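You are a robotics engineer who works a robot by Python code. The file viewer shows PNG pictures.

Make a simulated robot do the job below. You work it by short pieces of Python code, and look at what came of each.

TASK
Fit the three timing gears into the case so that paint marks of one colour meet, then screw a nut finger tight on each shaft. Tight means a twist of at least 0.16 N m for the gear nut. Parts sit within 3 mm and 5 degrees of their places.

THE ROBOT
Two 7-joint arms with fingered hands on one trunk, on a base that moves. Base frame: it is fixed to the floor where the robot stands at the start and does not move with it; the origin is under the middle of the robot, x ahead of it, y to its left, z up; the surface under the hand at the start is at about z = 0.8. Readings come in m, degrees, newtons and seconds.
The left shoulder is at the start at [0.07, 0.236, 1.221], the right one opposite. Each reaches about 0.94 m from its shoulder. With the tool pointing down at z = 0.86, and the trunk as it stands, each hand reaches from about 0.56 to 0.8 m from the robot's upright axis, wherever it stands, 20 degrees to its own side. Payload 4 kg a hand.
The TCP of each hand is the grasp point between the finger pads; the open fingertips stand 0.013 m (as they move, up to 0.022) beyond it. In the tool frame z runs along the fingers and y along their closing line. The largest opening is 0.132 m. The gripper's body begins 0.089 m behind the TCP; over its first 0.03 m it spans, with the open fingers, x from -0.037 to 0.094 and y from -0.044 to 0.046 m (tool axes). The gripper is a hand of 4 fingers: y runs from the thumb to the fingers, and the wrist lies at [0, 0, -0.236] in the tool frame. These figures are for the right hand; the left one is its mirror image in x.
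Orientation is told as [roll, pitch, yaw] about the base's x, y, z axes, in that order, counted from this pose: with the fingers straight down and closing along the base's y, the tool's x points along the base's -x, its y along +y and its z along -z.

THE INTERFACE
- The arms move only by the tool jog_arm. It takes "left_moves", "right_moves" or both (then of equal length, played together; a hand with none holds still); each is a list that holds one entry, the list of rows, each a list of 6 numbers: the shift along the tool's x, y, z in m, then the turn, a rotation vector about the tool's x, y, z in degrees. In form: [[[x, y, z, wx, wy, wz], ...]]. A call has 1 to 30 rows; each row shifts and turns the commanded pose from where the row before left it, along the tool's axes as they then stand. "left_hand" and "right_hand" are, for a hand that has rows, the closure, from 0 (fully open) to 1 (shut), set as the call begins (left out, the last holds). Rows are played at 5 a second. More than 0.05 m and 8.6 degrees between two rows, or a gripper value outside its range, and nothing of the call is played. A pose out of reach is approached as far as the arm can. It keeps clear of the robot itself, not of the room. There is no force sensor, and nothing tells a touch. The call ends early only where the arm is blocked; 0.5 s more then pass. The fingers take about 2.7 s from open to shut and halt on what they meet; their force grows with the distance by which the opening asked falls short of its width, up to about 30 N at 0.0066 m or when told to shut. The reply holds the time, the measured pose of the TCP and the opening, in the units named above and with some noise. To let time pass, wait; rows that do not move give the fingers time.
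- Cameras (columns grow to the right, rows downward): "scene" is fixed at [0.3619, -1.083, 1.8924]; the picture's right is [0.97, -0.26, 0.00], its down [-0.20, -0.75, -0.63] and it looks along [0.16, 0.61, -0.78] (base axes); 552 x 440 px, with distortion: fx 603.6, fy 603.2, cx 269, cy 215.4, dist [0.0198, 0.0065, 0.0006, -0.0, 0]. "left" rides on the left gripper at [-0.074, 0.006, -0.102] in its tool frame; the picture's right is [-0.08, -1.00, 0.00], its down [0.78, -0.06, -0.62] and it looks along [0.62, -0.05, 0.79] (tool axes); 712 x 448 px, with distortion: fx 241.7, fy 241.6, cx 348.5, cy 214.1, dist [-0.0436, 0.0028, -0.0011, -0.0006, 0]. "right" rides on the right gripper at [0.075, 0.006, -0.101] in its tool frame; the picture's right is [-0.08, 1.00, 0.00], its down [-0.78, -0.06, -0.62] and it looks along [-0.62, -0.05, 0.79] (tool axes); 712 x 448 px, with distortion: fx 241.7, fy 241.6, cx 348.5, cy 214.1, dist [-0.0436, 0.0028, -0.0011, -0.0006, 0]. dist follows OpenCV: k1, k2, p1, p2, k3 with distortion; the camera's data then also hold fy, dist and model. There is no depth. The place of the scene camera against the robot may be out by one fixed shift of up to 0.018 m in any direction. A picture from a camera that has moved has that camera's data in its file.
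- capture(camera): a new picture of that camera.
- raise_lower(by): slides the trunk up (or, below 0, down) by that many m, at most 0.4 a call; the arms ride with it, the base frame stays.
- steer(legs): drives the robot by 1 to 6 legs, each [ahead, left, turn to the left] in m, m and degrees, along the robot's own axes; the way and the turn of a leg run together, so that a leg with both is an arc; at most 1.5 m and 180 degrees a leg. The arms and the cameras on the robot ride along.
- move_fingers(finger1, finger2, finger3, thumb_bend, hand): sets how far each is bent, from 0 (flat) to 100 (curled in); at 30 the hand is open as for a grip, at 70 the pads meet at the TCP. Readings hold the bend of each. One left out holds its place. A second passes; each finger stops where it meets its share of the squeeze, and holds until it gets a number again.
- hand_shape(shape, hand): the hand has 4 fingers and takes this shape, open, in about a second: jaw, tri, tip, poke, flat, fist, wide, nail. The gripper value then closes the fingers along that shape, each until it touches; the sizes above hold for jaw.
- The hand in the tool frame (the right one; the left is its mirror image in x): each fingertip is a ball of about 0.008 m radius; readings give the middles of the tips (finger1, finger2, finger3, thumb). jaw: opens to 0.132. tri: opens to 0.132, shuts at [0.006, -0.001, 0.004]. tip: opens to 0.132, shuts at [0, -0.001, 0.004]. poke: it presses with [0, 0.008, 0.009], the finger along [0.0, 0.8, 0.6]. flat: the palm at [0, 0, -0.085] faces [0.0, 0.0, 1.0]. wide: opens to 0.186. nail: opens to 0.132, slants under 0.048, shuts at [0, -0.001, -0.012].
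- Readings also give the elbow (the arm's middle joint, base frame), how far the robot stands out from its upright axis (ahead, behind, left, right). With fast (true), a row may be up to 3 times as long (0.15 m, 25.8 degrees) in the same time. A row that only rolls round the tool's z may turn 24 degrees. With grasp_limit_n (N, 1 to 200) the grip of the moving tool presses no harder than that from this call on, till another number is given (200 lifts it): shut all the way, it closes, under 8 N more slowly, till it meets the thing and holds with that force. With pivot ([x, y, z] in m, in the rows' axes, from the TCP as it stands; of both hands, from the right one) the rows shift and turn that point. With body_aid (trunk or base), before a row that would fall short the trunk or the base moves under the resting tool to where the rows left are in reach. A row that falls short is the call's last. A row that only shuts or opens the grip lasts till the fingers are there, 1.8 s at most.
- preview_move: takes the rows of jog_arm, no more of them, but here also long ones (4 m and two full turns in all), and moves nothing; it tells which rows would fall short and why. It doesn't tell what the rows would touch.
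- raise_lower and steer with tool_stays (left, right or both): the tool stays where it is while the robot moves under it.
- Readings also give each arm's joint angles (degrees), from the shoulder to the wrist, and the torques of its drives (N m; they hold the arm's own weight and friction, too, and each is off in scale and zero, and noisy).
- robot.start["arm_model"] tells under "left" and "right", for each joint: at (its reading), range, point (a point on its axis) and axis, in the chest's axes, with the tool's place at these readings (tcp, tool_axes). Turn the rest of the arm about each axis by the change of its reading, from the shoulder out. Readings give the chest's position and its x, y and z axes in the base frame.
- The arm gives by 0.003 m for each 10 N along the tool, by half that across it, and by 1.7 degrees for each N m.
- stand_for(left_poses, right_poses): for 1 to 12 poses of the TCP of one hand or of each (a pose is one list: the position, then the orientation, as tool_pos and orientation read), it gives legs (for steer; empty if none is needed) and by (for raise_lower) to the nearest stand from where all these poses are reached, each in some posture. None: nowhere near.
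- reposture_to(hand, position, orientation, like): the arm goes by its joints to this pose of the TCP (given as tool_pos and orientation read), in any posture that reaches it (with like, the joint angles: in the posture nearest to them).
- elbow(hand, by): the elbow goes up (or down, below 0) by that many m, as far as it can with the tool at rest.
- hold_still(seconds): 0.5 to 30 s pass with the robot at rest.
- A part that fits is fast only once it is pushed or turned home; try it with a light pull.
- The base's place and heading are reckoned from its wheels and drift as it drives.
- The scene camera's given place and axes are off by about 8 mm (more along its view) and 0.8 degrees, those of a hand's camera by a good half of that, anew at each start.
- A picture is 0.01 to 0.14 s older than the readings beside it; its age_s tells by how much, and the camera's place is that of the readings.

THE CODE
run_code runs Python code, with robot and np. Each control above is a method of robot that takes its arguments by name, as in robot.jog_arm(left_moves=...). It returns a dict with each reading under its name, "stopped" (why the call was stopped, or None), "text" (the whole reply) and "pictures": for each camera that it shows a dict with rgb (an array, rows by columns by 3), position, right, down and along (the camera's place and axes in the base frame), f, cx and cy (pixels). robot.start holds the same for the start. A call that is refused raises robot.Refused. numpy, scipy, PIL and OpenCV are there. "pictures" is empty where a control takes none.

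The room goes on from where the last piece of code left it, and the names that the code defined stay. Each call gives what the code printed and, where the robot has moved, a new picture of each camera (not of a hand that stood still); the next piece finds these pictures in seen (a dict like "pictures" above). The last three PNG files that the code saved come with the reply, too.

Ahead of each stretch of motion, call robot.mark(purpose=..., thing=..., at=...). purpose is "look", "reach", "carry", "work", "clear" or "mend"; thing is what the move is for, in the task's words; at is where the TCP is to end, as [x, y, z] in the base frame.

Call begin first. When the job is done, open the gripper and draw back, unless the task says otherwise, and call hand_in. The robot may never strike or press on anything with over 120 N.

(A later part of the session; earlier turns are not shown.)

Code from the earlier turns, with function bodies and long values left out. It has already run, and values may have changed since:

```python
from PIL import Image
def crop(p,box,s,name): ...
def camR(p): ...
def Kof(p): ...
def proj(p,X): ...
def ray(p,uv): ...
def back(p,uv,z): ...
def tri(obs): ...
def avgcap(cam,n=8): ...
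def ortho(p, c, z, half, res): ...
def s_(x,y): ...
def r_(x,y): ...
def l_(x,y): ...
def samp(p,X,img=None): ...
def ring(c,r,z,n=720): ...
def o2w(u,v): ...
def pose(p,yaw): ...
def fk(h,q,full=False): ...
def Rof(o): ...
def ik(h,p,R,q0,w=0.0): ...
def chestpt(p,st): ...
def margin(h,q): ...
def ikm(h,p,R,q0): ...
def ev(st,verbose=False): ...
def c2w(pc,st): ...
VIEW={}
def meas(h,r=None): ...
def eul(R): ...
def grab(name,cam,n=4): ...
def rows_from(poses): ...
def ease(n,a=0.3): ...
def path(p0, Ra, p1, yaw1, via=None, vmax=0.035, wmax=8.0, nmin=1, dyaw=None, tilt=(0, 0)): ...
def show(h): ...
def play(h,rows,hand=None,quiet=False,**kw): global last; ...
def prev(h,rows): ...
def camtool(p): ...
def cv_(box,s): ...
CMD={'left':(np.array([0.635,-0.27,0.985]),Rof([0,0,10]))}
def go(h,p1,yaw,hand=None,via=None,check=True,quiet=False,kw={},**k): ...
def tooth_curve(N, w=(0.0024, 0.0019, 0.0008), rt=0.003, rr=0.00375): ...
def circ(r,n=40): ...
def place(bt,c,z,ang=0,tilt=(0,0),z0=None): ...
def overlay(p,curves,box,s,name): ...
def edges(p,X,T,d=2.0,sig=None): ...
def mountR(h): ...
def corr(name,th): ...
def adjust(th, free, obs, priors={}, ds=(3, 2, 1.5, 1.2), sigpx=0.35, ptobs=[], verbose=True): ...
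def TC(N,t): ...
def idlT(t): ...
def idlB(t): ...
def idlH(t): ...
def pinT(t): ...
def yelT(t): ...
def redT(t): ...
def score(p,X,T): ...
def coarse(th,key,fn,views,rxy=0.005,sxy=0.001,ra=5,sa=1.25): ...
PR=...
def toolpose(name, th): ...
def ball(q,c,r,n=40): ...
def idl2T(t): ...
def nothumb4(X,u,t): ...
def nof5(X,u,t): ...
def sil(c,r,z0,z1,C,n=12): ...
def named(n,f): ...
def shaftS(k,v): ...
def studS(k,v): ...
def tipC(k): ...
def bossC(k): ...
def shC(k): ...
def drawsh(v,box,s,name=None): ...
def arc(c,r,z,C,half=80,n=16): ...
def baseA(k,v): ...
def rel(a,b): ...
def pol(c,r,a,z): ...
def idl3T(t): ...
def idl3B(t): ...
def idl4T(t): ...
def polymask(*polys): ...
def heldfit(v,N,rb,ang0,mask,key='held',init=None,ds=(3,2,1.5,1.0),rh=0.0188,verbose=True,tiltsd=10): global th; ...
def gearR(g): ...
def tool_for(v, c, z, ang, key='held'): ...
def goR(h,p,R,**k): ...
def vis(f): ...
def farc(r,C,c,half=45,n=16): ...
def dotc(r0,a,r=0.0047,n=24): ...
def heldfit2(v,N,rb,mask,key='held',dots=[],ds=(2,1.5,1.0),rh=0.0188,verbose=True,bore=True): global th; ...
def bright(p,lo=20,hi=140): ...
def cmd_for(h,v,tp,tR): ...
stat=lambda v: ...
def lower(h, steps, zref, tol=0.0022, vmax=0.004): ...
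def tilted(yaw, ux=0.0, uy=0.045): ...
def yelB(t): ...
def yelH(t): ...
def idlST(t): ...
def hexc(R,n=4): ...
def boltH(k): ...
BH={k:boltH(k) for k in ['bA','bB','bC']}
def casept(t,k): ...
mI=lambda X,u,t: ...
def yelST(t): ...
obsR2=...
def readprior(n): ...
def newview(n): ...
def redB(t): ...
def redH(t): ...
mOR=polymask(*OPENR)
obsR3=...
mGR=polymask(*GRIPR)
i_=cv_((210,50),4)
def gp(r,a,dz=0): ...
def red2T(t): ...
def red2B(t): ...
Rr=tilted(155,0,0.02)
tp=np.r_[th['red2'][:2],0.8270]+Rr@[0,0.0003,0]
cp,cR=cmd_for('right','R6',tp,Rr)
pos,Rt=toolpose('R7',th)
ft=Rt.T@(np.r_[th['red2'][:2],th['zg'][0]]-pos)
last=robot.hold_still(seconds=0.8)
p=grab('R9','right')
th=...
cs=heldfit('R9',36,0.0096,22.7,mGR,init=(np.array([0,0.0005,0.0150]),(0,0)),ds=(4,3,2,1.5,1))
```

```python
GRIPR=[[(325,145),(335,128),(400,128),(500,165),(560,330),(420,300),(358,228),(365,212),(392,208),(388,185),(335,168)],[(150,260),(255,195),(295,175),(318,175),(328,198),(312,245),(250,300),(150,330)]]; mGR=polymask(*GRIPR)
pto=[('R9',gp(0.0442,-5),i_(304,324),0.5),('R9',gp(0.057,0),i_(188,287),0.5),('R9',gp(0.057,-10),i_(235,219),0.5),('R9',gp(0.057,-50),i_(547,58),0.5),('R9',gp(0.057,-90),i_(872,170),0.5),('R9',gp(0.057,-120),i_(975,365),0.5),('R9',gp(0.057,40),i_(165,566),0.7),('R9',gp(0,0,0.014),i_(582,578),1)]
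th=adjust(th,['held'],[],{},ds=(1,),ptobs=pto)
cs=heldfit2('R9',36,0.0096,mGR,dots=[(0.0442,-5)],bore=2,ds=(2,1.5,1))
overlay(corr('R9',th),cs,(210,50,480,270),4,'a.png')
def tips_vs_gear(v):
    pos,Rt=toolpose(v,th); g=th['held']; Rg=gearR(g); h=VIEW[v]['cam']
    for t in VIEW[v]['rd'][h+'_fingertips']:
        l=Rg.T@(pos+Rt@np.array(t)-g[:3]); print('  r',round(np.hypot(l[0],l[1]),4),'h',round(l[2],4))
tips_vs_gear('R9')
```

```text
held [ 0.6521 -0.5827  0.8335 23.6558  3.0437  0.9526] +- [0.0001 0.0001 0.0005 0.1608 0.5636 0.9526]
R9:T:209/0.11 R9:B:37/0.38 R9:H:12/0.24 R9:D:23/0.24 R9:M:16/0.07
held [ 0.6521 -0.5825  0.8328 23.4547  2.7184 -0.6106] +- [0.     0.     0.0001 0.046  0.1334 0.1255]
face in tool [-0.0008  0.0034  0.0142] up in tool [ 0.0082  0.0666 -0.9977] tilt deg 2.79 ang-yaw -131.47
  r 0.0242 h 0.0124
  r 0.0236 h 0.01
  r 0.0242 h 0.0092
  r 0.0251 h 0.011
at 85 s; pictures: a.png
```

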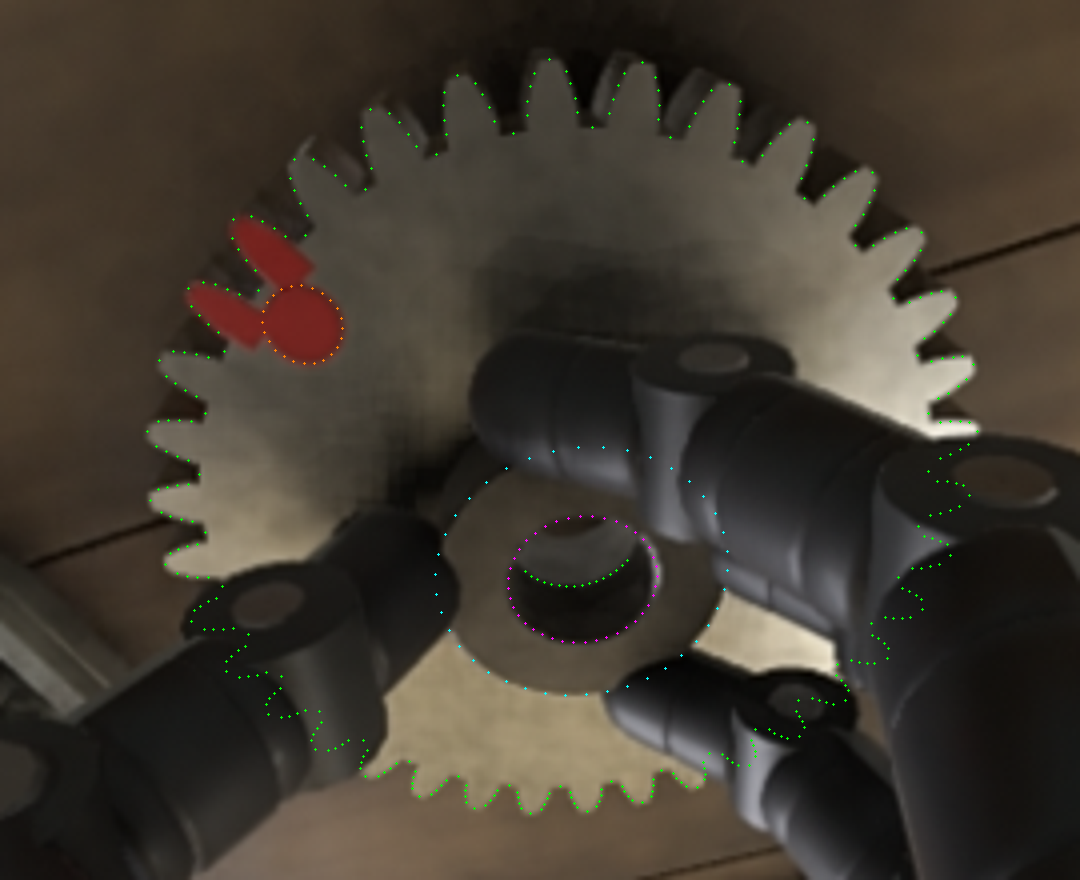

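```python
ANG=229.0
tp,tR=tool_for('R9',th['sL'],0.8515+0.015+0.011,ANG); cp,cR=cmd_for('right','R9',tp,tR); print(cp,eul(cR))
p0=CMD['right'][0]; via=[p0+[0,0,0.065],p0+[0.0,0.04,0.075],cp+[-0.005,-0.04,0.03]]
P_=path(p0,CMD['right'][1],cp,eul(cR)[2],via=via,vmax=0.03,wmax=8.4)
print(min(pp[2]-0.031-0.8515 for pp,_ in P_ if min(np.linalg.norm(pp[:2]-th[k]) for k in ['sR','sI'])<0.07),len(P_))
goR('right',cp,cR,via=via,vmax=0.03,wmax=8.4)
p=grab('R10','right'); newview('R10')
overlay(corr('R10',th),[idlST(th)[0],pinT(th)[0],yelST(th)[0],BH['bA'](th)[0],BH['bC'](th)[0]],(50,0,550,280),3,'a.png')
```

```text
[ 0.69976157 -0.27120165  0.89073548] [3.85560249 0.66524931 0.5461182 ]
0.0218915418987069 25
t=90.9 stop=None pos=[0.7012, -0.2718, 0.8906] ori=[4.1, 0.8, 0.7] w=0.0216 bend=[73.0, 58.0, 68.0, 62.0]
   q=[99.4, -4.6, -109.9, 66.2, -71.3, 19.4, 58.8] tau=[27.14, 3.31, 7.45, -3.27, 0.07, 0.44, -0.07]
   tips=[[0.0229, 0.002, 0.0039], [-0.0006, 0.0276, 0.0058], [-0.0228, 0.0131, 0.0037], [0.0005, -0.0209, 0.0016]] chest=[0.1378, -0.2156, 1.2203]
rows 24
at 91 s; pictures: scene, right, a.png
```

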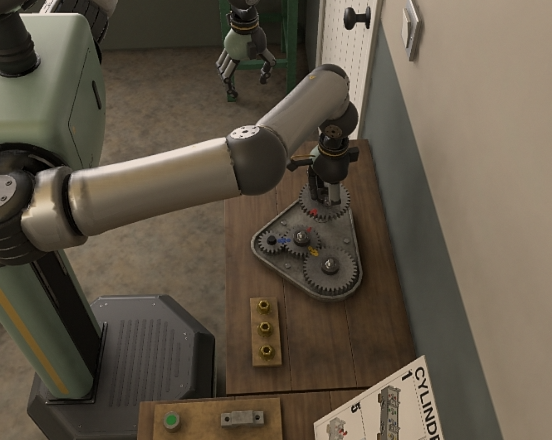

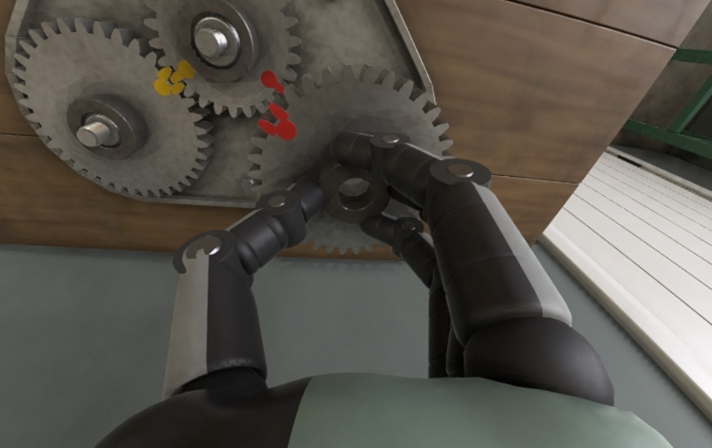

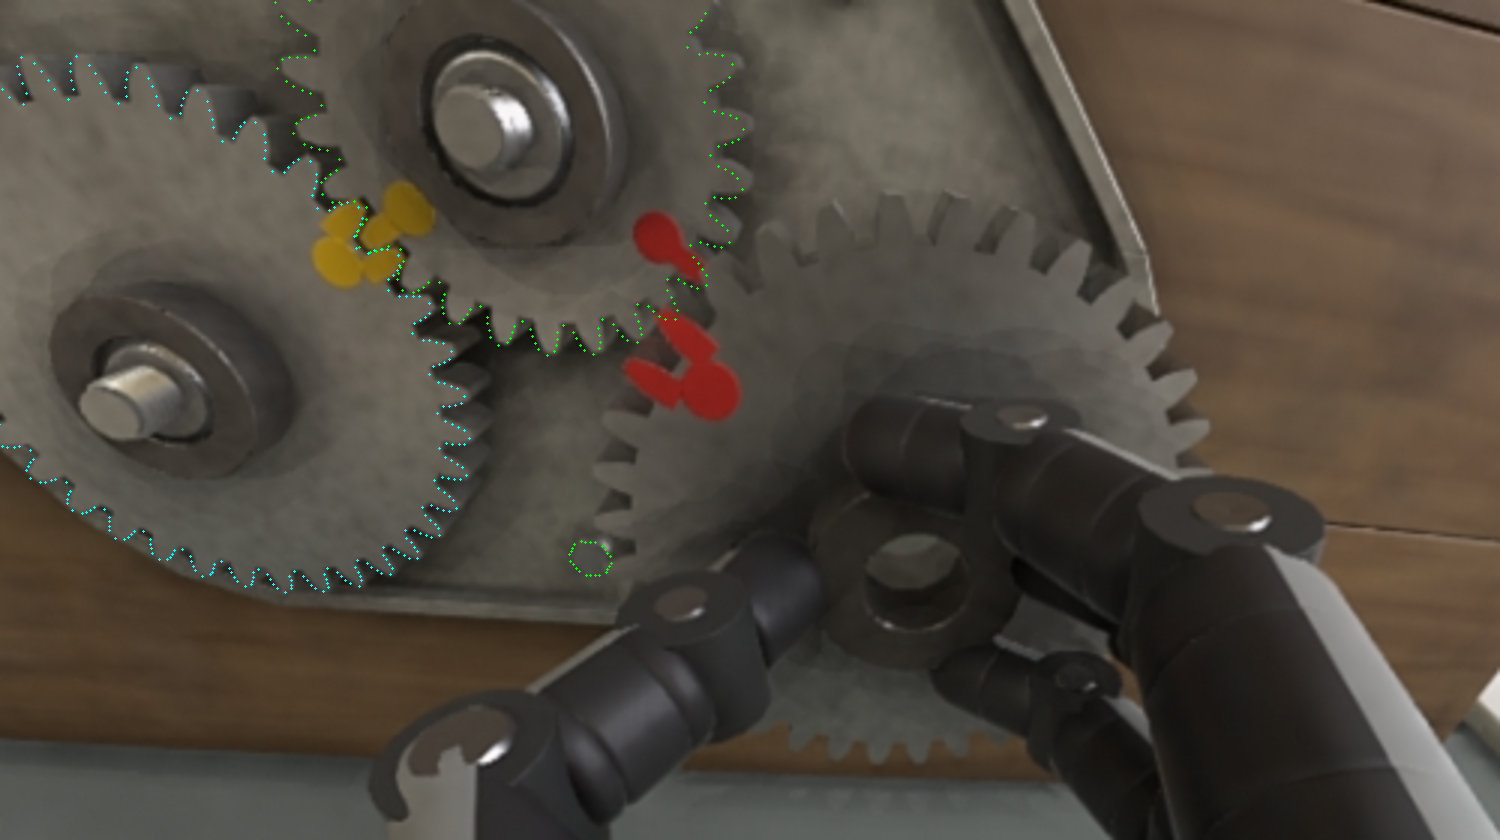

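```python
def notheld(v,c,z,r=0.060):
    def m(X,u,t):
        q=corr(v,t); Y=back(q,u,z); return (np.linalg.norm(Y[:,:2]-c[:2],axis=1)>r)&mGR(X,u,t)
    return m
def statR(v,z): 
    m=notheld(v,th['sL'],z)
    return [(v,idlST,m),(v,yelST,m),(v,tipI),(v,tipR)]
th['rt']=np.array([0.0054])
tipI=named('tipI',lambda t:place(circ(t['rt'][0],24),t['sI'],t['zs'][2])); tipR=named('tipR',lambda t:place(circ(t['rt'][0],24),t['sR'],t['zs'][2]))
PR['idlS']=(np.r_[th['sI'],168.2],np.array([0.0003,0.0003,1])); PR['yelS']=(np.r_[th['sR'],118.2],np.array([0.0004,0.0004,1]))
ob=statR('R10',0.8775)
th=adjust(th,['v_R10'],ob,PR,ds=(3,2,1.5),verbose=False)
th=adjust(th,['v_R10','idlS','yelS','rt','m_right','v_R2','v_R3'],ob+obsR2+obsR3,PR,ds=(1.5,1.0))
th['held']=np.r_[th['sL'],0.8775,ANG,0,0]
cs=heldfit2('R10',36,0.0096,mGR,dots=[(0.0442,-5)],bore=0,ds=(4,3,2,1.5,1)); print(th['sL']); tips_vs_gear('R10')
overlay(bright(corr('R10',th)),cs+[idlST(th)[0],tipI(th)[0],tipR(th)[0]],(60,0,470,270),3.6,'a.png')
```

```text
R10:idlST:121/0.14 R10:yelST:355/0.11 R10:tipI:20/0.13 R10:tipR:16/0.56 R2:redT:346/0.11 R2:yelST:347/0.13 R2:idlST:241/0.19 R2:pinT:175/0.15 R2:bB:24/0.13 R2:bA:24/0.12 R2:sLS:24/0.12 R2:sLa:16/0.16 R3:redT:282/0.10 R3:redB:39/0.18 R3:redH:40/0.11 R3:yelST:200/0.12 R3:bC:24/0.22 R3:sLS:23/0.07 R3:sLa:16/0.10
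v_R10 [ 0.0005 -0.0008 -0.0008 -0.0192  0.0325  0.0608] +- [0.0003 0.0003 0.0003 0.0538 0.0544 0.0468]
idlS [  0.6319  -0.3316 168.2297] +- [0.0001 0.0001 0.0674]
yelS [  0.6684  -0.4175 118.3391] +- [0.     0.0001 0.0377]
rt [0.0052] +- [0.0001]
m_right [-0.0064 -0.0005 -0.0021 -0.5817  0.0052  0.0874] +- [0.0003 0.0003 0.0003 0.0519 0.0562 0.0433]
v_R2 [-0.0004 -0.0009 -0.0004 -0.0753 -0.0429  0.028 ] +- [0.0003 0.0003 0.0003 0.0525 0.0543 0.0433]
v_R3 [ 0.0004 -0.0006 -0.0007 -0.0363 -0.01    0.0245] +- [0.0003 0.0003 0.0003 0.0507 0.0565 0.0435]
R10:T:203/0.12 R10:B:34/0.63 R10:H:12/0.31 R10:D:22/0.12
held [  0.702   -0.2675   0.8769 228.7259   0.4603  -1.1021] +- [0.0001 0.     0.0001 0.0506 0.1639 0.1292]
face in tool [-0.0011  0.0033  0.0146] up in tool [ 0.0329  0.0625 -0.9975] tilt deg 1.19 ang-yaw 228.14
[ 0.69936724 -0.26739984]
  r 0.0237 h 0.0114
  r 0.0237 h 0.0103
  r 0.0239 h 0.0107
  r 0.025 h 0.0115
at 91 s; pictures: a.png
```

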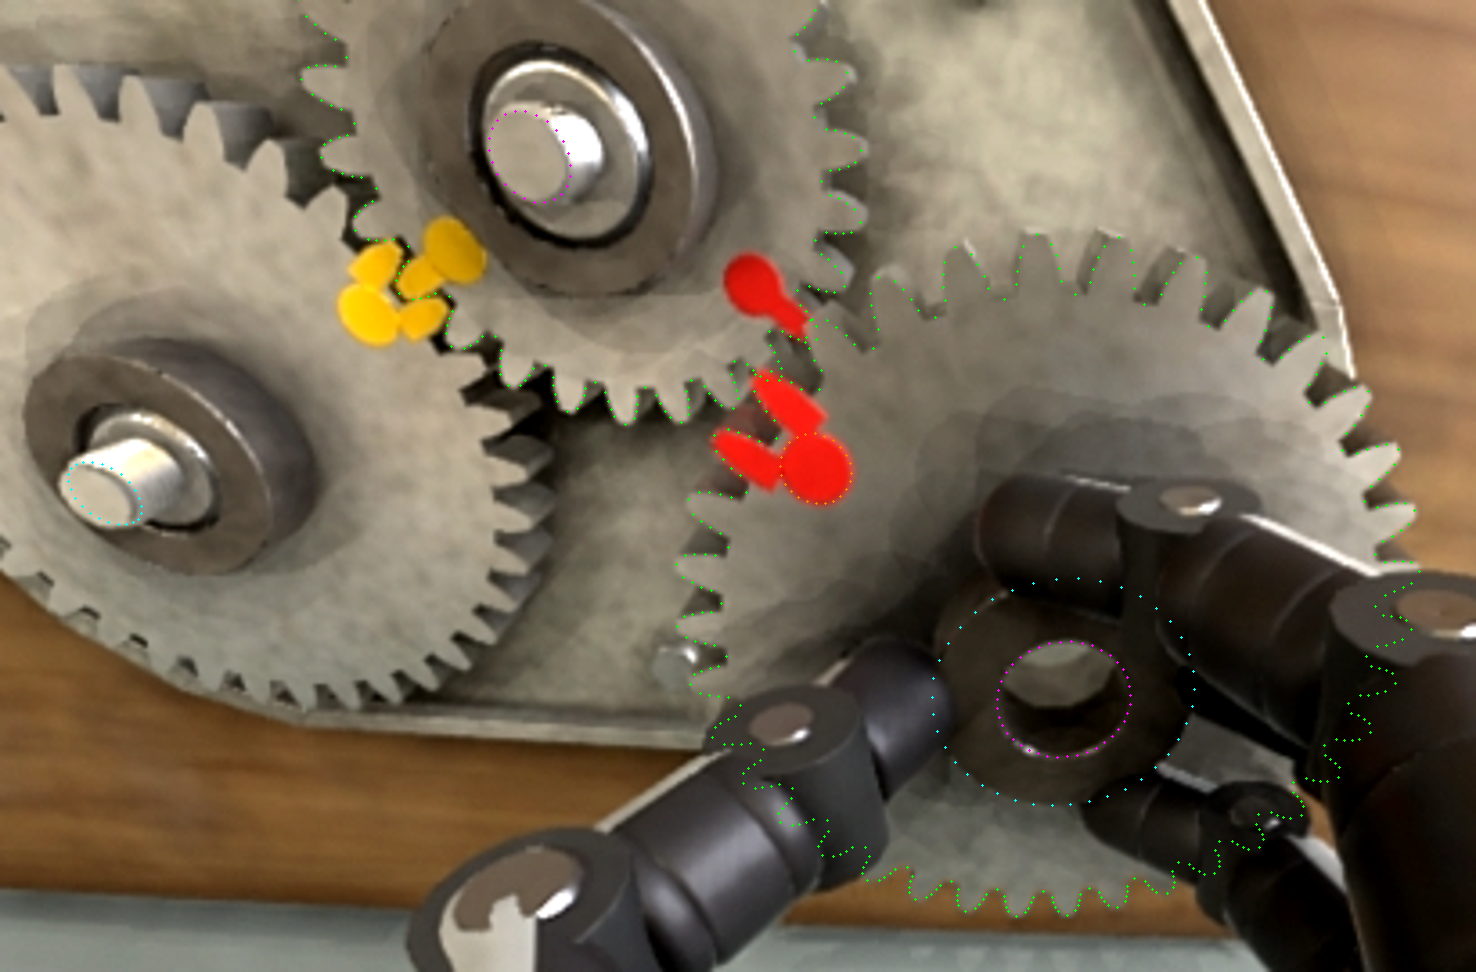

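```python
ANG=228.65
tp,tR=tool_for('R10',th['sL'],0.8588,ANG); cp,cR=cmd_for('right','R10',tp,tR); print(cp,eul(cR))
goR('right',cp,cR,via=[cp+[0,0,0.016],cp+[0,0,0.012]],vmax=0.006)
p=grab('R11','right'); newview('R11')
th=adjust(th,['v_R11'],statR('R11',0.8588),PR,ds=(3,2,1.5,1.0))
th['held']=np.r_[th['sL'],0.8588,ANG,0,0]
cs=heldfit2('R11',36,0.0096,mGR,dots=[(0.0442,-5)],bore=0,ds=(3,2,1.5,1)); print(th['sL'])
overlay(bright(corr('R11',th)),cs+[idlST(th)[0],tipI(th)[0],tipR(th)[0]],(30,0,470,270),3.6,'a.png')
```

```text
[ 0.69739262 -0.27099094  0.87268321] [3.4056698  1.77170003 0.46065636]
t=92.3 stop=None pos=[0.6978, -0.2709, 0.8726] ori=[3.4, 1.8, 0.5] w=0.0216 bend=[72.0, 58.0, 68.0, 62.0]
   q=[97.7, -5.9, -111.0, 64.4, -71.1, 19.4, 58.2] tau=[26.21, 2.94, 7.54, -2.84, 0.0, 0.33, 0.01]
   tips=[[0.0229, 0.002, 0.0039], [-0.0006, 0.0276, 0.0058], [-0.0228, 0.0131, 0.0037], [0.0005, -0.0209, 0.0016]] chest=[0.1377, -0.2154, 1.2203]
rows 5
R11:idlST:135/0.14 R11:yelST:323/0.12 R11:tipI:16/0.16 R11:tipR:16/0.57
v_R11 [ 0.0012 -0.0012 -0.0009 -0.0351 -0.0306  0.0256] +- [0.0001 0.0001 0.0002 0.0422 0.0402 0.0211]
R11:T:205/0.12 R11:B:32/0.63 R11:H:12/0.32 R11:D:23/0.08
held [  0.6982  -0.2667   0.8589 228.6946  -0.058    0.0767] +- [0.0001 0.     0.0001 0.0541 0.1685 0.163 ]
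face in tool [-0.0011  0.0033  0.0147] up in tool [ 0.0307  0.061  -0.9977] tilt deg 0.1 ang-yaw 228.17
[ 0.69936724 -0.26739984]
at 92 s; pictures: scene, right, a.png
```

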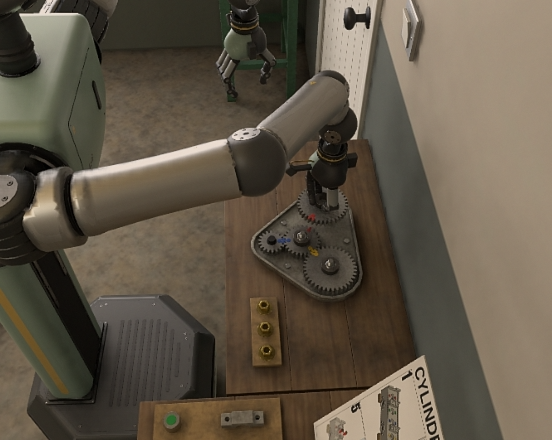

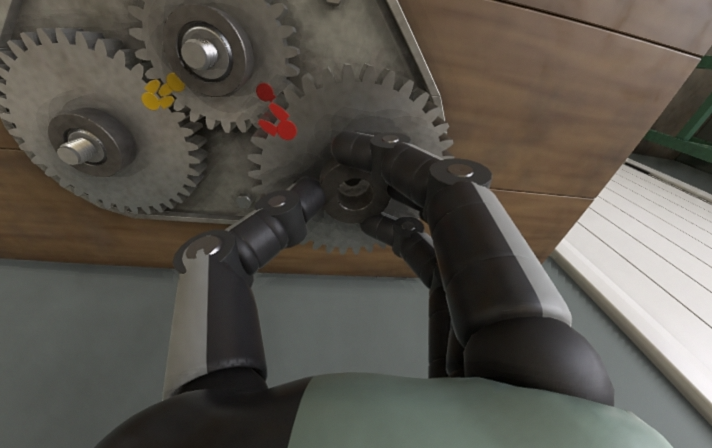

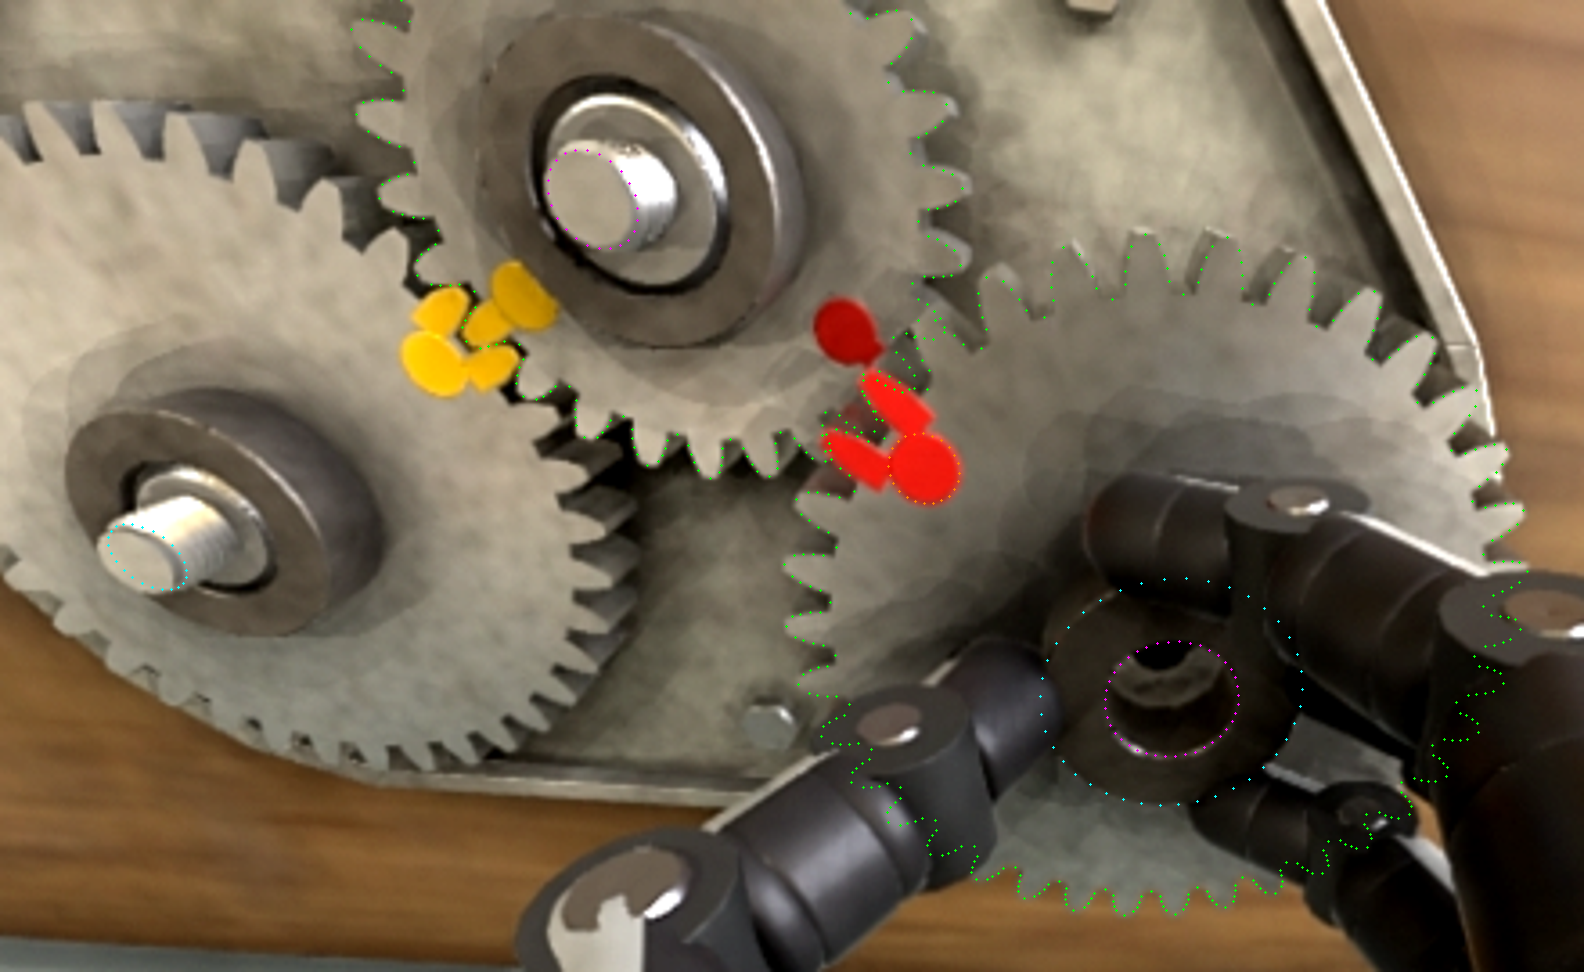

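```python
pos,Rt=toolpose('R11',th); d=np.r_[th['sL']-th['held'][:2],0]*0.85; print(d)
p0,R0_=CMD['right']; p1=p0+d+[0,0,-0.010]
goR('right',p1,R0_,via=[p0+d,p0+d+[0,0,-0.002]],vmax=0.003,quiet=True)
zw=pos[2]-0.010; print(zw,last['right_tool_pos'],last['right_joint torques'])
if last['right_tool_pos'][2]-zw<0.0022: ok=lower('right',[0.011,0.0108],zw)
p=grab('R12','right'); newview('R12')
pos2,_=toolpose('R12',th); zf=th['held'][2]+pos2[2]-pos[2]
th=adjust(th,['v_R12'],statR('R12',zf),PR,ds=(4,3,2,1.5,1.0))
th['held']=np.r_[th['sL'],zf,ANG,0,0]
cs=heldfit2('R12',36,0.0096,mGR,dots=[(0.0442,-5)],bore=0,ds=(3,2,1.5,1))
overlay(bright(corr('R12',th)),cs+[idlST(th)[0],tipI(th)[0]],(100,0,470,270),4,'a.png')
```

```text
[ 0.00096907 -0.00058293  0.        ]
rows 5
0.8633505327277753 [0.6987, -0.2715, 0.8619] [26.24, 3.04, 7.01, -2.53, -0.32, 0.38, 0.08]
rows 4
want 0.8524 is 0.852 [3.6, 1.8, 0.7] [26.09, 3.36, 6.04, -3.68, -0.29, -0.32, -0.04] None
rows 4
want 0.8416 is 0.8429 [3.4, 1.9, 0.6] [26.31, 2.45, 6.32, -3.59, 0.07, -0.22, 0.06] None
R12:idlST:121/0.22 R12:yelST:230/0.12 R12:tipI:11/0.38 R12:tipR:9/0.58
v_R12 [ 0.0005 -0.0006 -0.0001  0.1017  0.0861 -0.0107] +- [0.0001 0.0001 0.0001 0.0453 0.0415 0.0285]
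R12:T:204/0.11 R12:B:26/0.23 R12:H:13/0.14 R12:D:22/0.16
held [  0.6993  -0.2669   0.8272 228.4971   0.2341   0.1791] +- [0.0001 0.     0.0001 0.0502 0.1538 0.1483]
face in tool [-0.0008  0.0038  0.0151] up in tool [ 0.0303  0.0555 -0.998 ] tilt deg 0.29 ang-yaw 227.94
at 96 s; pictures: scene, right, a.png
```

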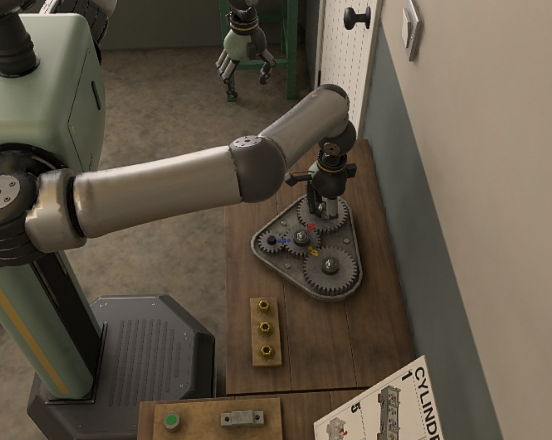

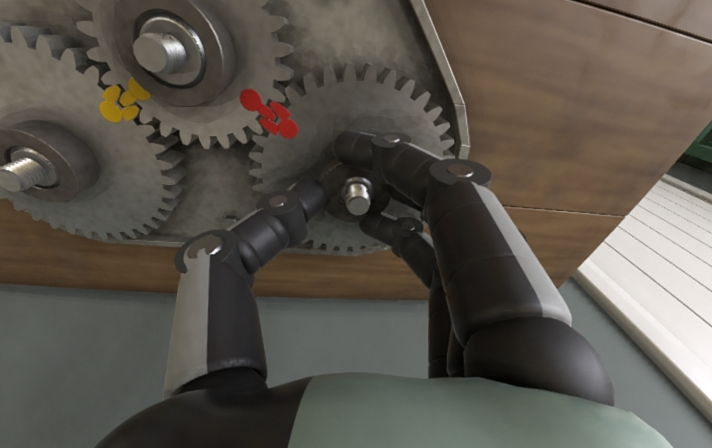

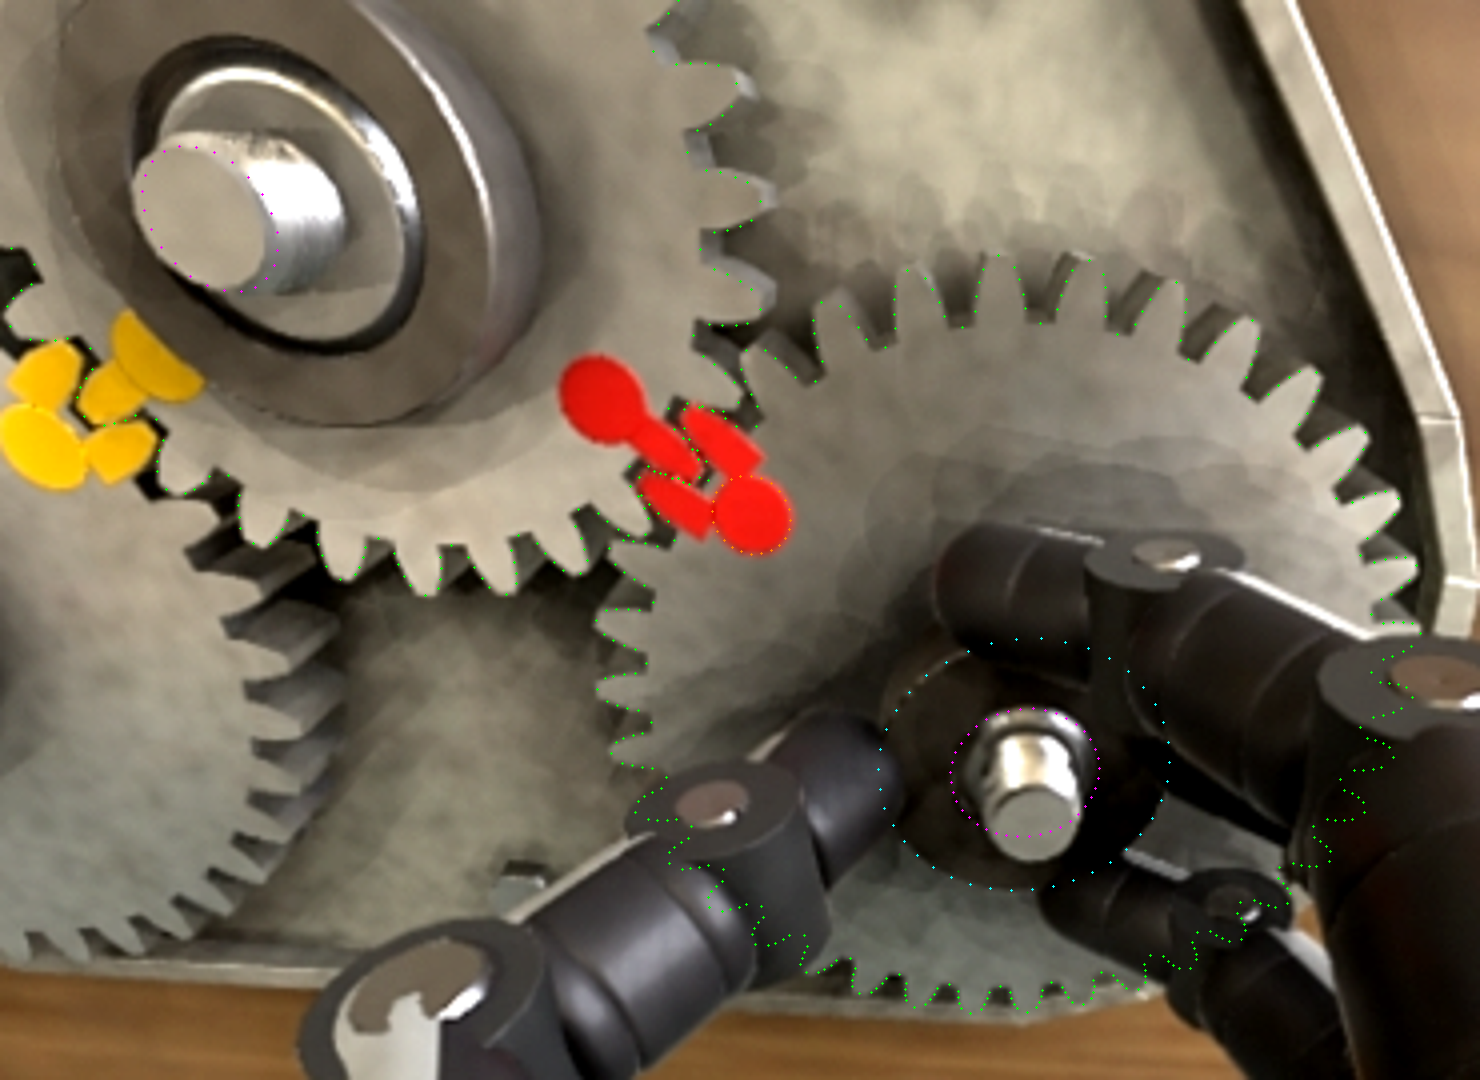

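```python
th['zs'][2]=0.8518
qa,qb=corr('R2',th),corr('L16',th); j_=cv_((170,0),4)
NP={}
for k,ua,ub in [('n1',j_(921,816),cv_((100,0),3)(79,314)),('n2',j_(1021,691),cv_((100,0),3)(50,465)),('n3',j_(1134,542),cv_((100,0),3)(29,580))]:
    X,e=tri([(qa,ua),(qb,ub)]); print(k,X,e); th[k]=np.r_[X[:2],0]
th['nut']=np.array([0.0113,0.006,0.0155,0.8215,0.8085]) # hex corner radius, bore, flange radius, top z, flange top z
def nutH(k): return named(k+'H',lambda t:place(hexc(t['nut'][0]),t[k],t['nut'][3],t[k][2]))
def nutB(k): return named(k+'B',lambda t:place(circ(t['nut'][1],24),t[k],t['nut'][3]))
def nutF(k): return named(k+'F',lambda t:place(circ(t['nut'][2],36),t[k],t['nut'][4]))
NK=['n1','n2','n3']; NH={k:nutH(k) for k in NK}; NB={k:nutB(k) for k in NK}; NF={k:nutF(k) for k in NK}
for k in NK: coarse(th,k,NH[k],['R2','L16','L17'],0.001,0.0005,30,3)
ims=[overlay(corr(v,th),[np.vstack([f[k](th)[0] for k in NK]) for f in (NH,NB,NF)],box,7,None) for v,box in [('R2',(370,90,490,230)),('L17',(70,80,190,220))]]
Image.fromarray(np.hstack(ims)).save('a.png')
crop(VIEW['R8'],(290,290,450,360),9,'b.png')
```

```text
n1 [ 0.5128318  -0.4654715   0.82264549] [array([0.3, 0.2]), array([0.9, 0.3])]
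n2 [ 0.50219514 -0.51515897  0.82238572] [array([0.2, 0.1]), array([0.4, 0.1])]
n3 [ 0.49252568 -0.56406218  0.82246839] [array([0.5, 0.4]), array([0.9, 0.2])]
n1 (np.float64(15.084253587273853), array([  0.5118318,  -0.4659715, -12.       ]))
n2 (np.float64(12.794180207182109), array([  0.50169514,  -0.51565897, -12.        ]))
n3 (np.float64(12.794131959061097), array([  0.49152568,  -0.56506218, -12.        ]))
at 96 s; pictures: a.png, b.png
```

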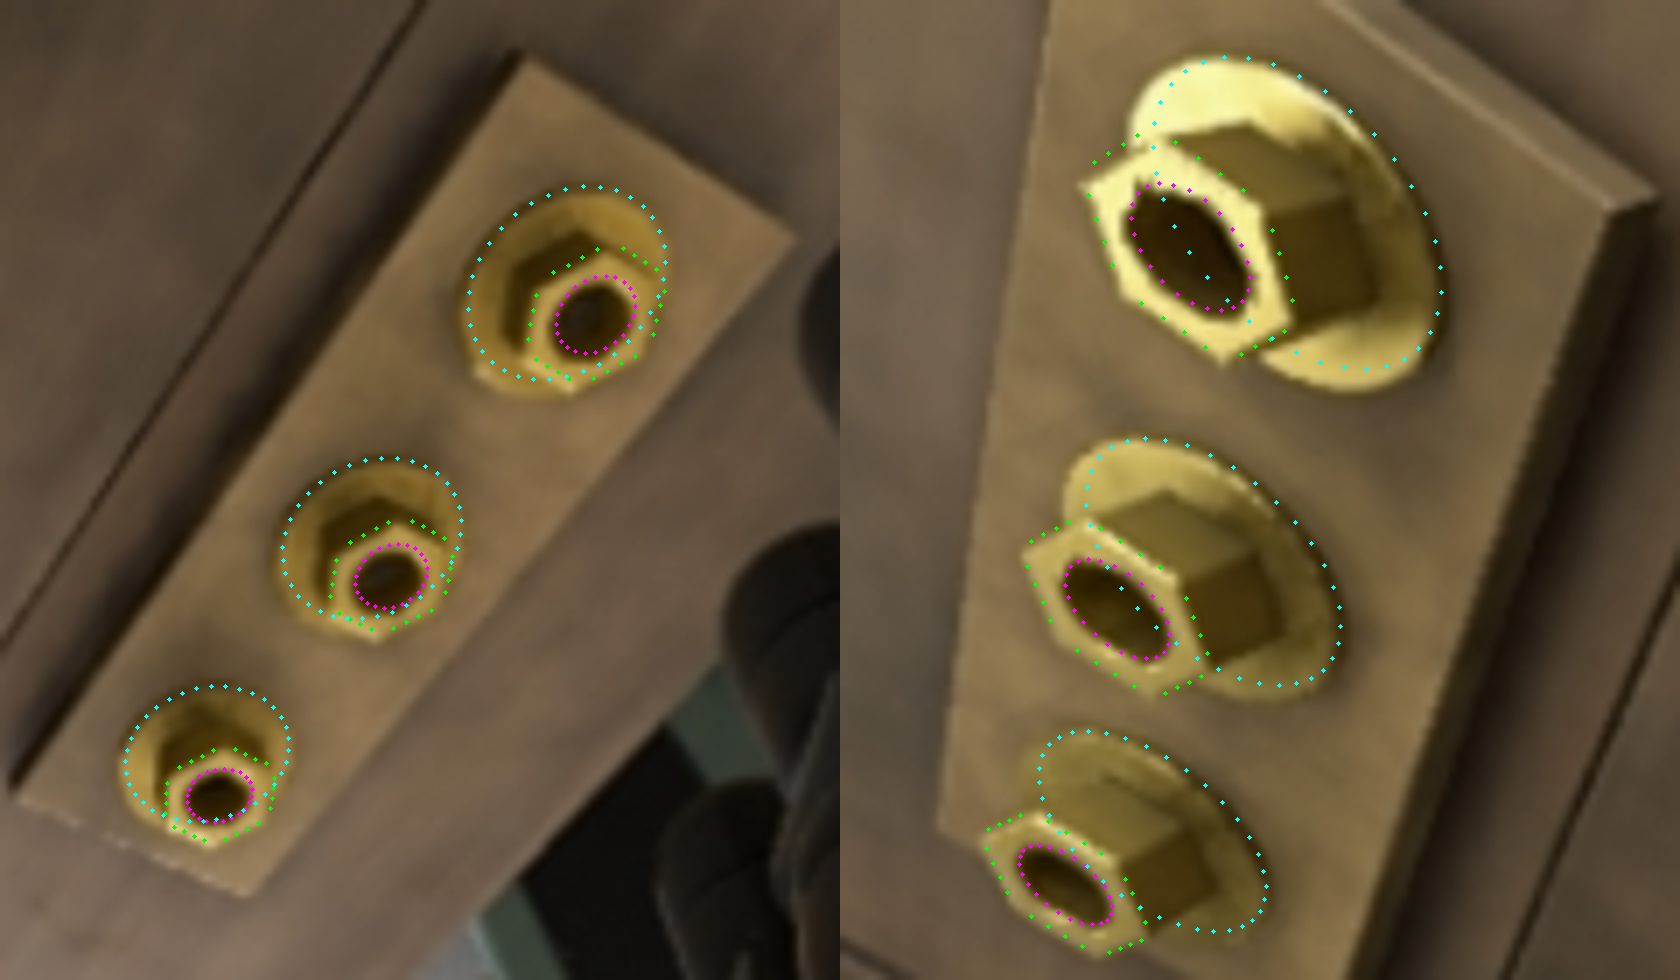

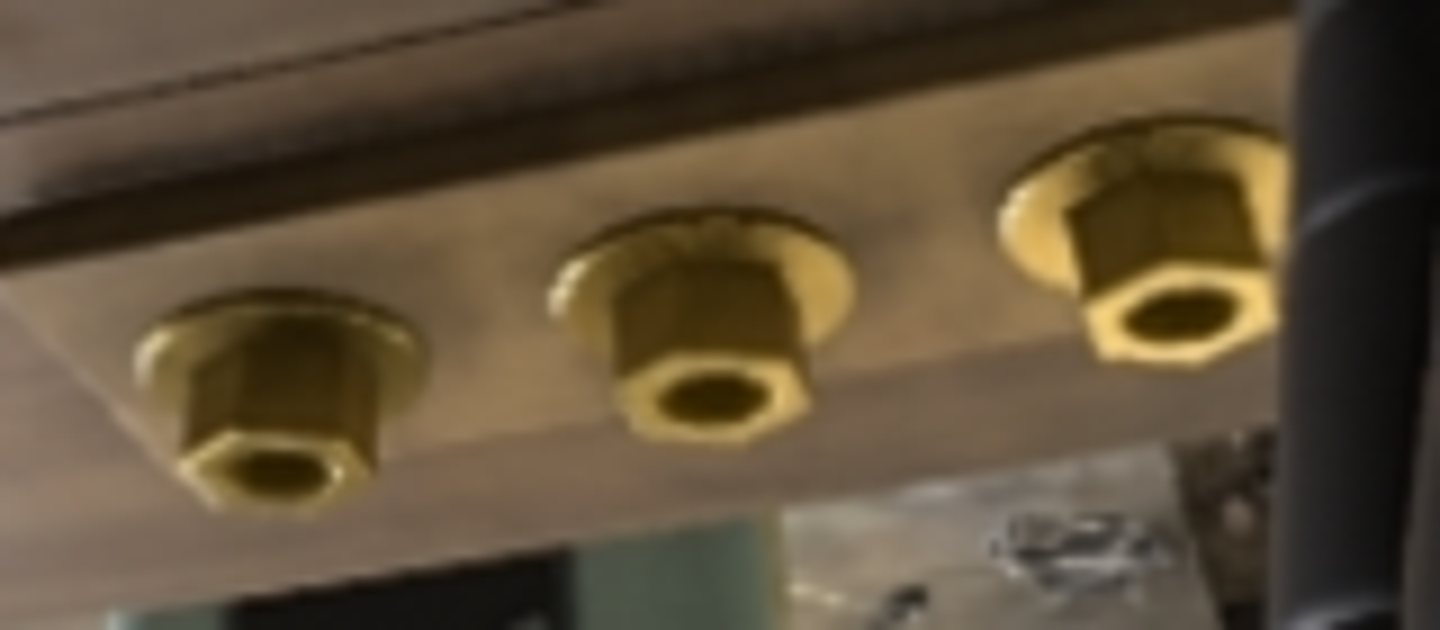

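```python
th['nut']=np.array([0.011,0.006,0.016,0.8222,0.810])
def flmask(k,v):
    def m(X,u,t):
        q=corr(v,t); ok=np.ones(len(X),bool)
        for z in np.linspace(t['nut'][4],t['nut'][3],6): ok&=np.linalg.norm(back(q,u,z)[:,:2]-t[k][:2],axis=1)>0.0125
        return ok
    return m
obsN=[o for v in ['R2','L16','L17','L18','L1','R3'] for k in NK for o in [(v,NH[k]),(v,NB[k]),(v,NF[k],flmask(k,v))]]
for v in ['L17','L18']: readprior(v)
th=adjust(th,NK+['nut','v_L16','v_L17','v_L18'],obsN+[(v,f,m) for v in['L16','L17','L18'] for f,m in[(idlST,mI),(BH['bB'],mI),(BH['bC'],lambda X,u,t:u[:,0]>0)]],PR,ds=(2,1.5,1.0),verbose=False)
for k in NK+['nut','v_L16','v_L17','v_L18']: print(k,th[k].round(4))
ims=[overlay(corr(v,th),[np.vstack([f[k](th)[0] for k in NK]) for f in (NH,NB,NF)],box,7,None) for v,box in [('R2',(370,90,490,230)),('L17',(70,80,190,220))]]
Image.fromarray(np.hstack(ims)).save('a.png')
print('board',tri([(corr('R2',th),cv_((370,90),7)(527,57)),(corr('L17',th),(135,231))]), tri([(corr('R2',th),cv_((370,90),7)(15,795)),(corr('L17',th),cv_((70,80),7)(1607-840,208))]))
```

```text
n1 [ 0.5125 -0.4655 -6.8625]
n2 [  0.5024  -0.5146 -11.9821]
n3 [  0.4922  -0.5637 -11.6001]
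nut [0.0109 0.0061 0.0162 0.8227 0.8112]
v_L16 [ 0.0008  0.001   0.0003 -0.0804  0.0438 -0.0404]
v_L17 [-0.0004  0.0008  0.0009 -0.0183  0.097   0.0849]
v_L18 [-0.0013  0.0008  0.0001  0.0775  0.0971  0.0558]
board (array([ 0.51418028, -0.59380382,  0.8108969 ]), [array([0.9, 0.7]), array([1.4, 0.3])]) (array([ 0.54375455, -0.44746673,  0.80830327]), [array([0.2, 0.1]), array([0.5, 0.2])])
at 96 s; pictures: a.png
```

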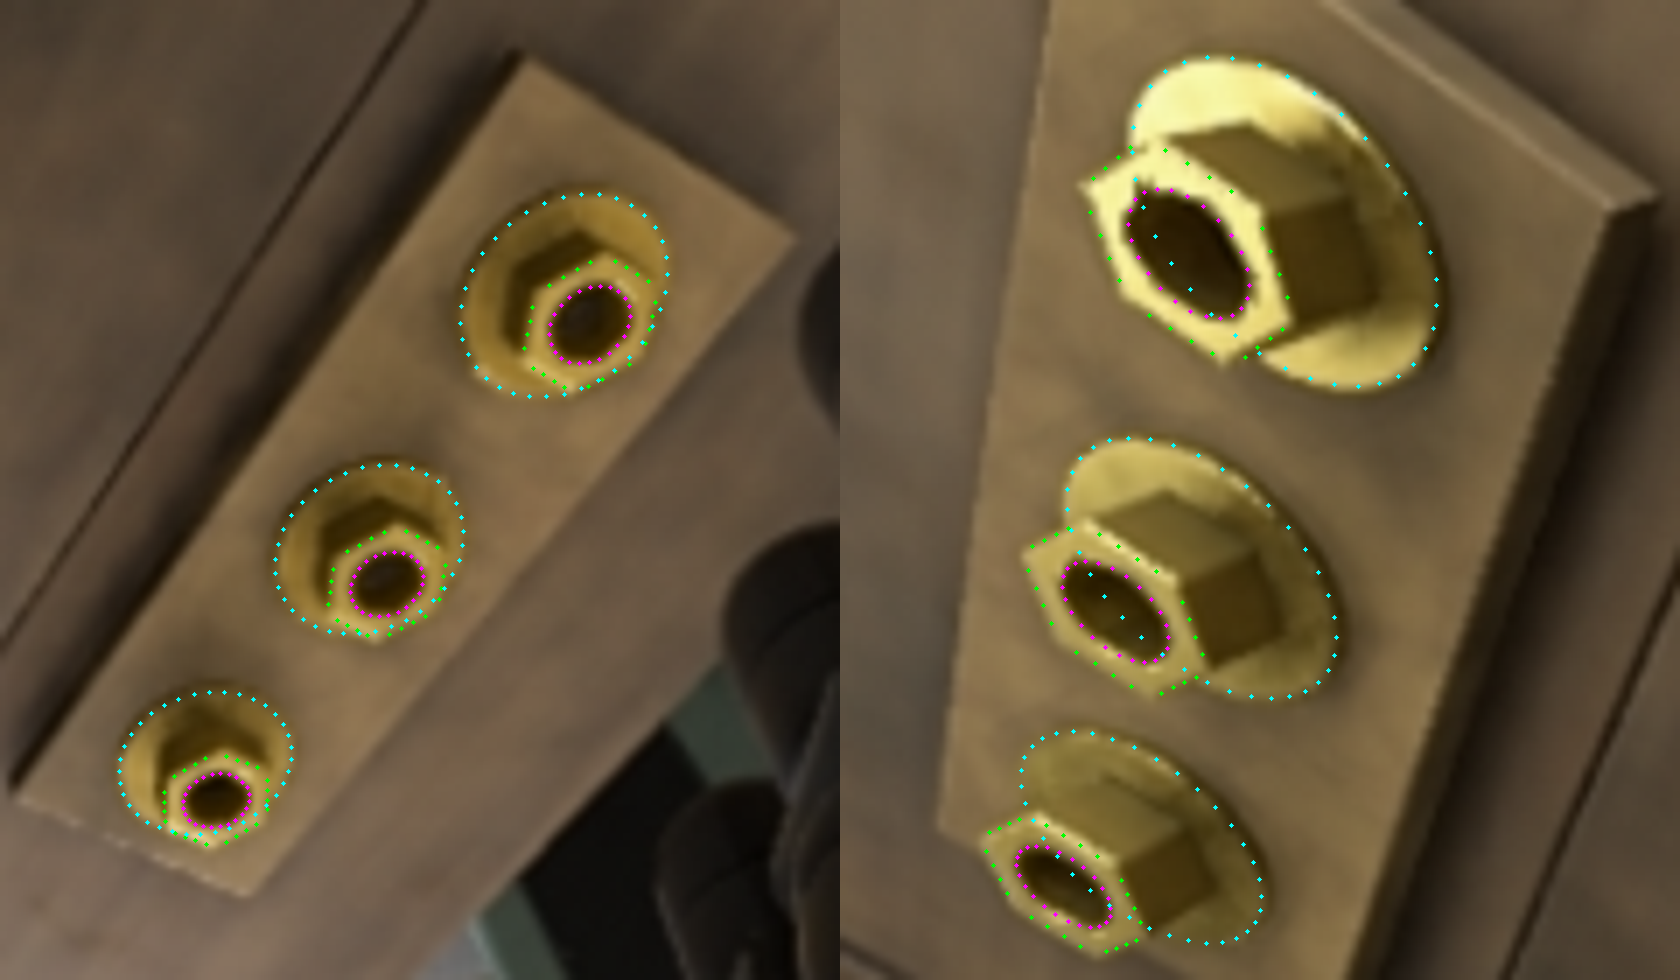

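```python
robot.mark(purpose='clear',thing='timing gear with the red mark',at=[0.695,-0.275,0.89])
play('right',[[0]*6],hand=0.62)
p0=CMD['right'][0]
go('right',p0+[-0.015,-0.018,0.06],15,via=[p0+[0,0,0.04]],vmax=0.025)
robot.mark(purpose='reach',thing='nut',at=[0.5125,-0.4655,0.824])
last=robot.hand_shape(shape='tip',hand='right'); show('right')
p=grab('R13','right'); newview('R13')
try: print(robot.preview_move(right_moves=[[[0,0,0.0001,0,0,24]]])['text'])
except Exception as e: print(e)
```

```text
t=98.1 stop=None pos=[0.6992, -0.2707, 0.8433] ori=[3.3, 1.9, 0.5] w=0.059 bend=[54.0, 51.0, 54.0, 51.0]
   q=[94.5, -7.2, -112.9, 61.2, -69.3, 18.2, 57.0] tau=[20.56, 1.35, 4.28, -2.05, -0.24, 0.1, 0.0]
   tips=[[0.0226, 0.0341, 0.0054], [0.0002, 0.0382, 0.0047], [-0.023, 0.0339, 0.0052], [-0.0005, -0.0412, 0.0031]] chest=[0.136, -0.216, 1.2207]
t=99.6 stop=None pos=[0.6829, -0.2897, 0.9019] ori=[0.0, 0.2, 14.9] w=0.0507 bend=[55.0, 54.0, 54.0, 55.0]
   q=[104.5, -3.6, -113.4, 73.7, -70.5, 20.6, 49.8] tau=[20.5, 2.55, 5.21, -3.2, -0.16, 0.2, -0.02]
   tips=[[0.023, 0.0329, 0.0047], [-0.0004, 0.034, 0.0045], [-0.023, 0.0339, 0.0052], [-0.0001, -0.0344, 0.0041]] chest=[0.1357, -0.2159, 1.2148]
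rows 4
t=100.5 stop=None pos=[0.6827, -0.2897, 0.9016] ori=[0.0, 0.2, 14.8] w=0.1311 bend=[5.0, 30.0, 7.0, 32.0]
   q=[104.5, -3.6, -113.4, 73.7, -70.5, 20.6, 49.8] tau=[21.13, 3.47, 5.17, -2.81, -0.12, 0.11, 0.01]
   tips=[[0.023, 0.0988, -0.0095], [-0.0003, 0.0728, 0.0061], [-0.0235, 0.0967, -0.0075], [0.0006, -0.072, 0.0047]] chest=[0.1356, -0.2161, 1.2148]
every row is in reach
right fingertips at the last pose, as now bent (base frame): [[0.677, -0.188, 0.91], [0.695, -0.218, 0.895], [0.722, -0.198, 0.909], [0.672, -0.361, 0.896]]
at 100 s; pictures: scene, right
```

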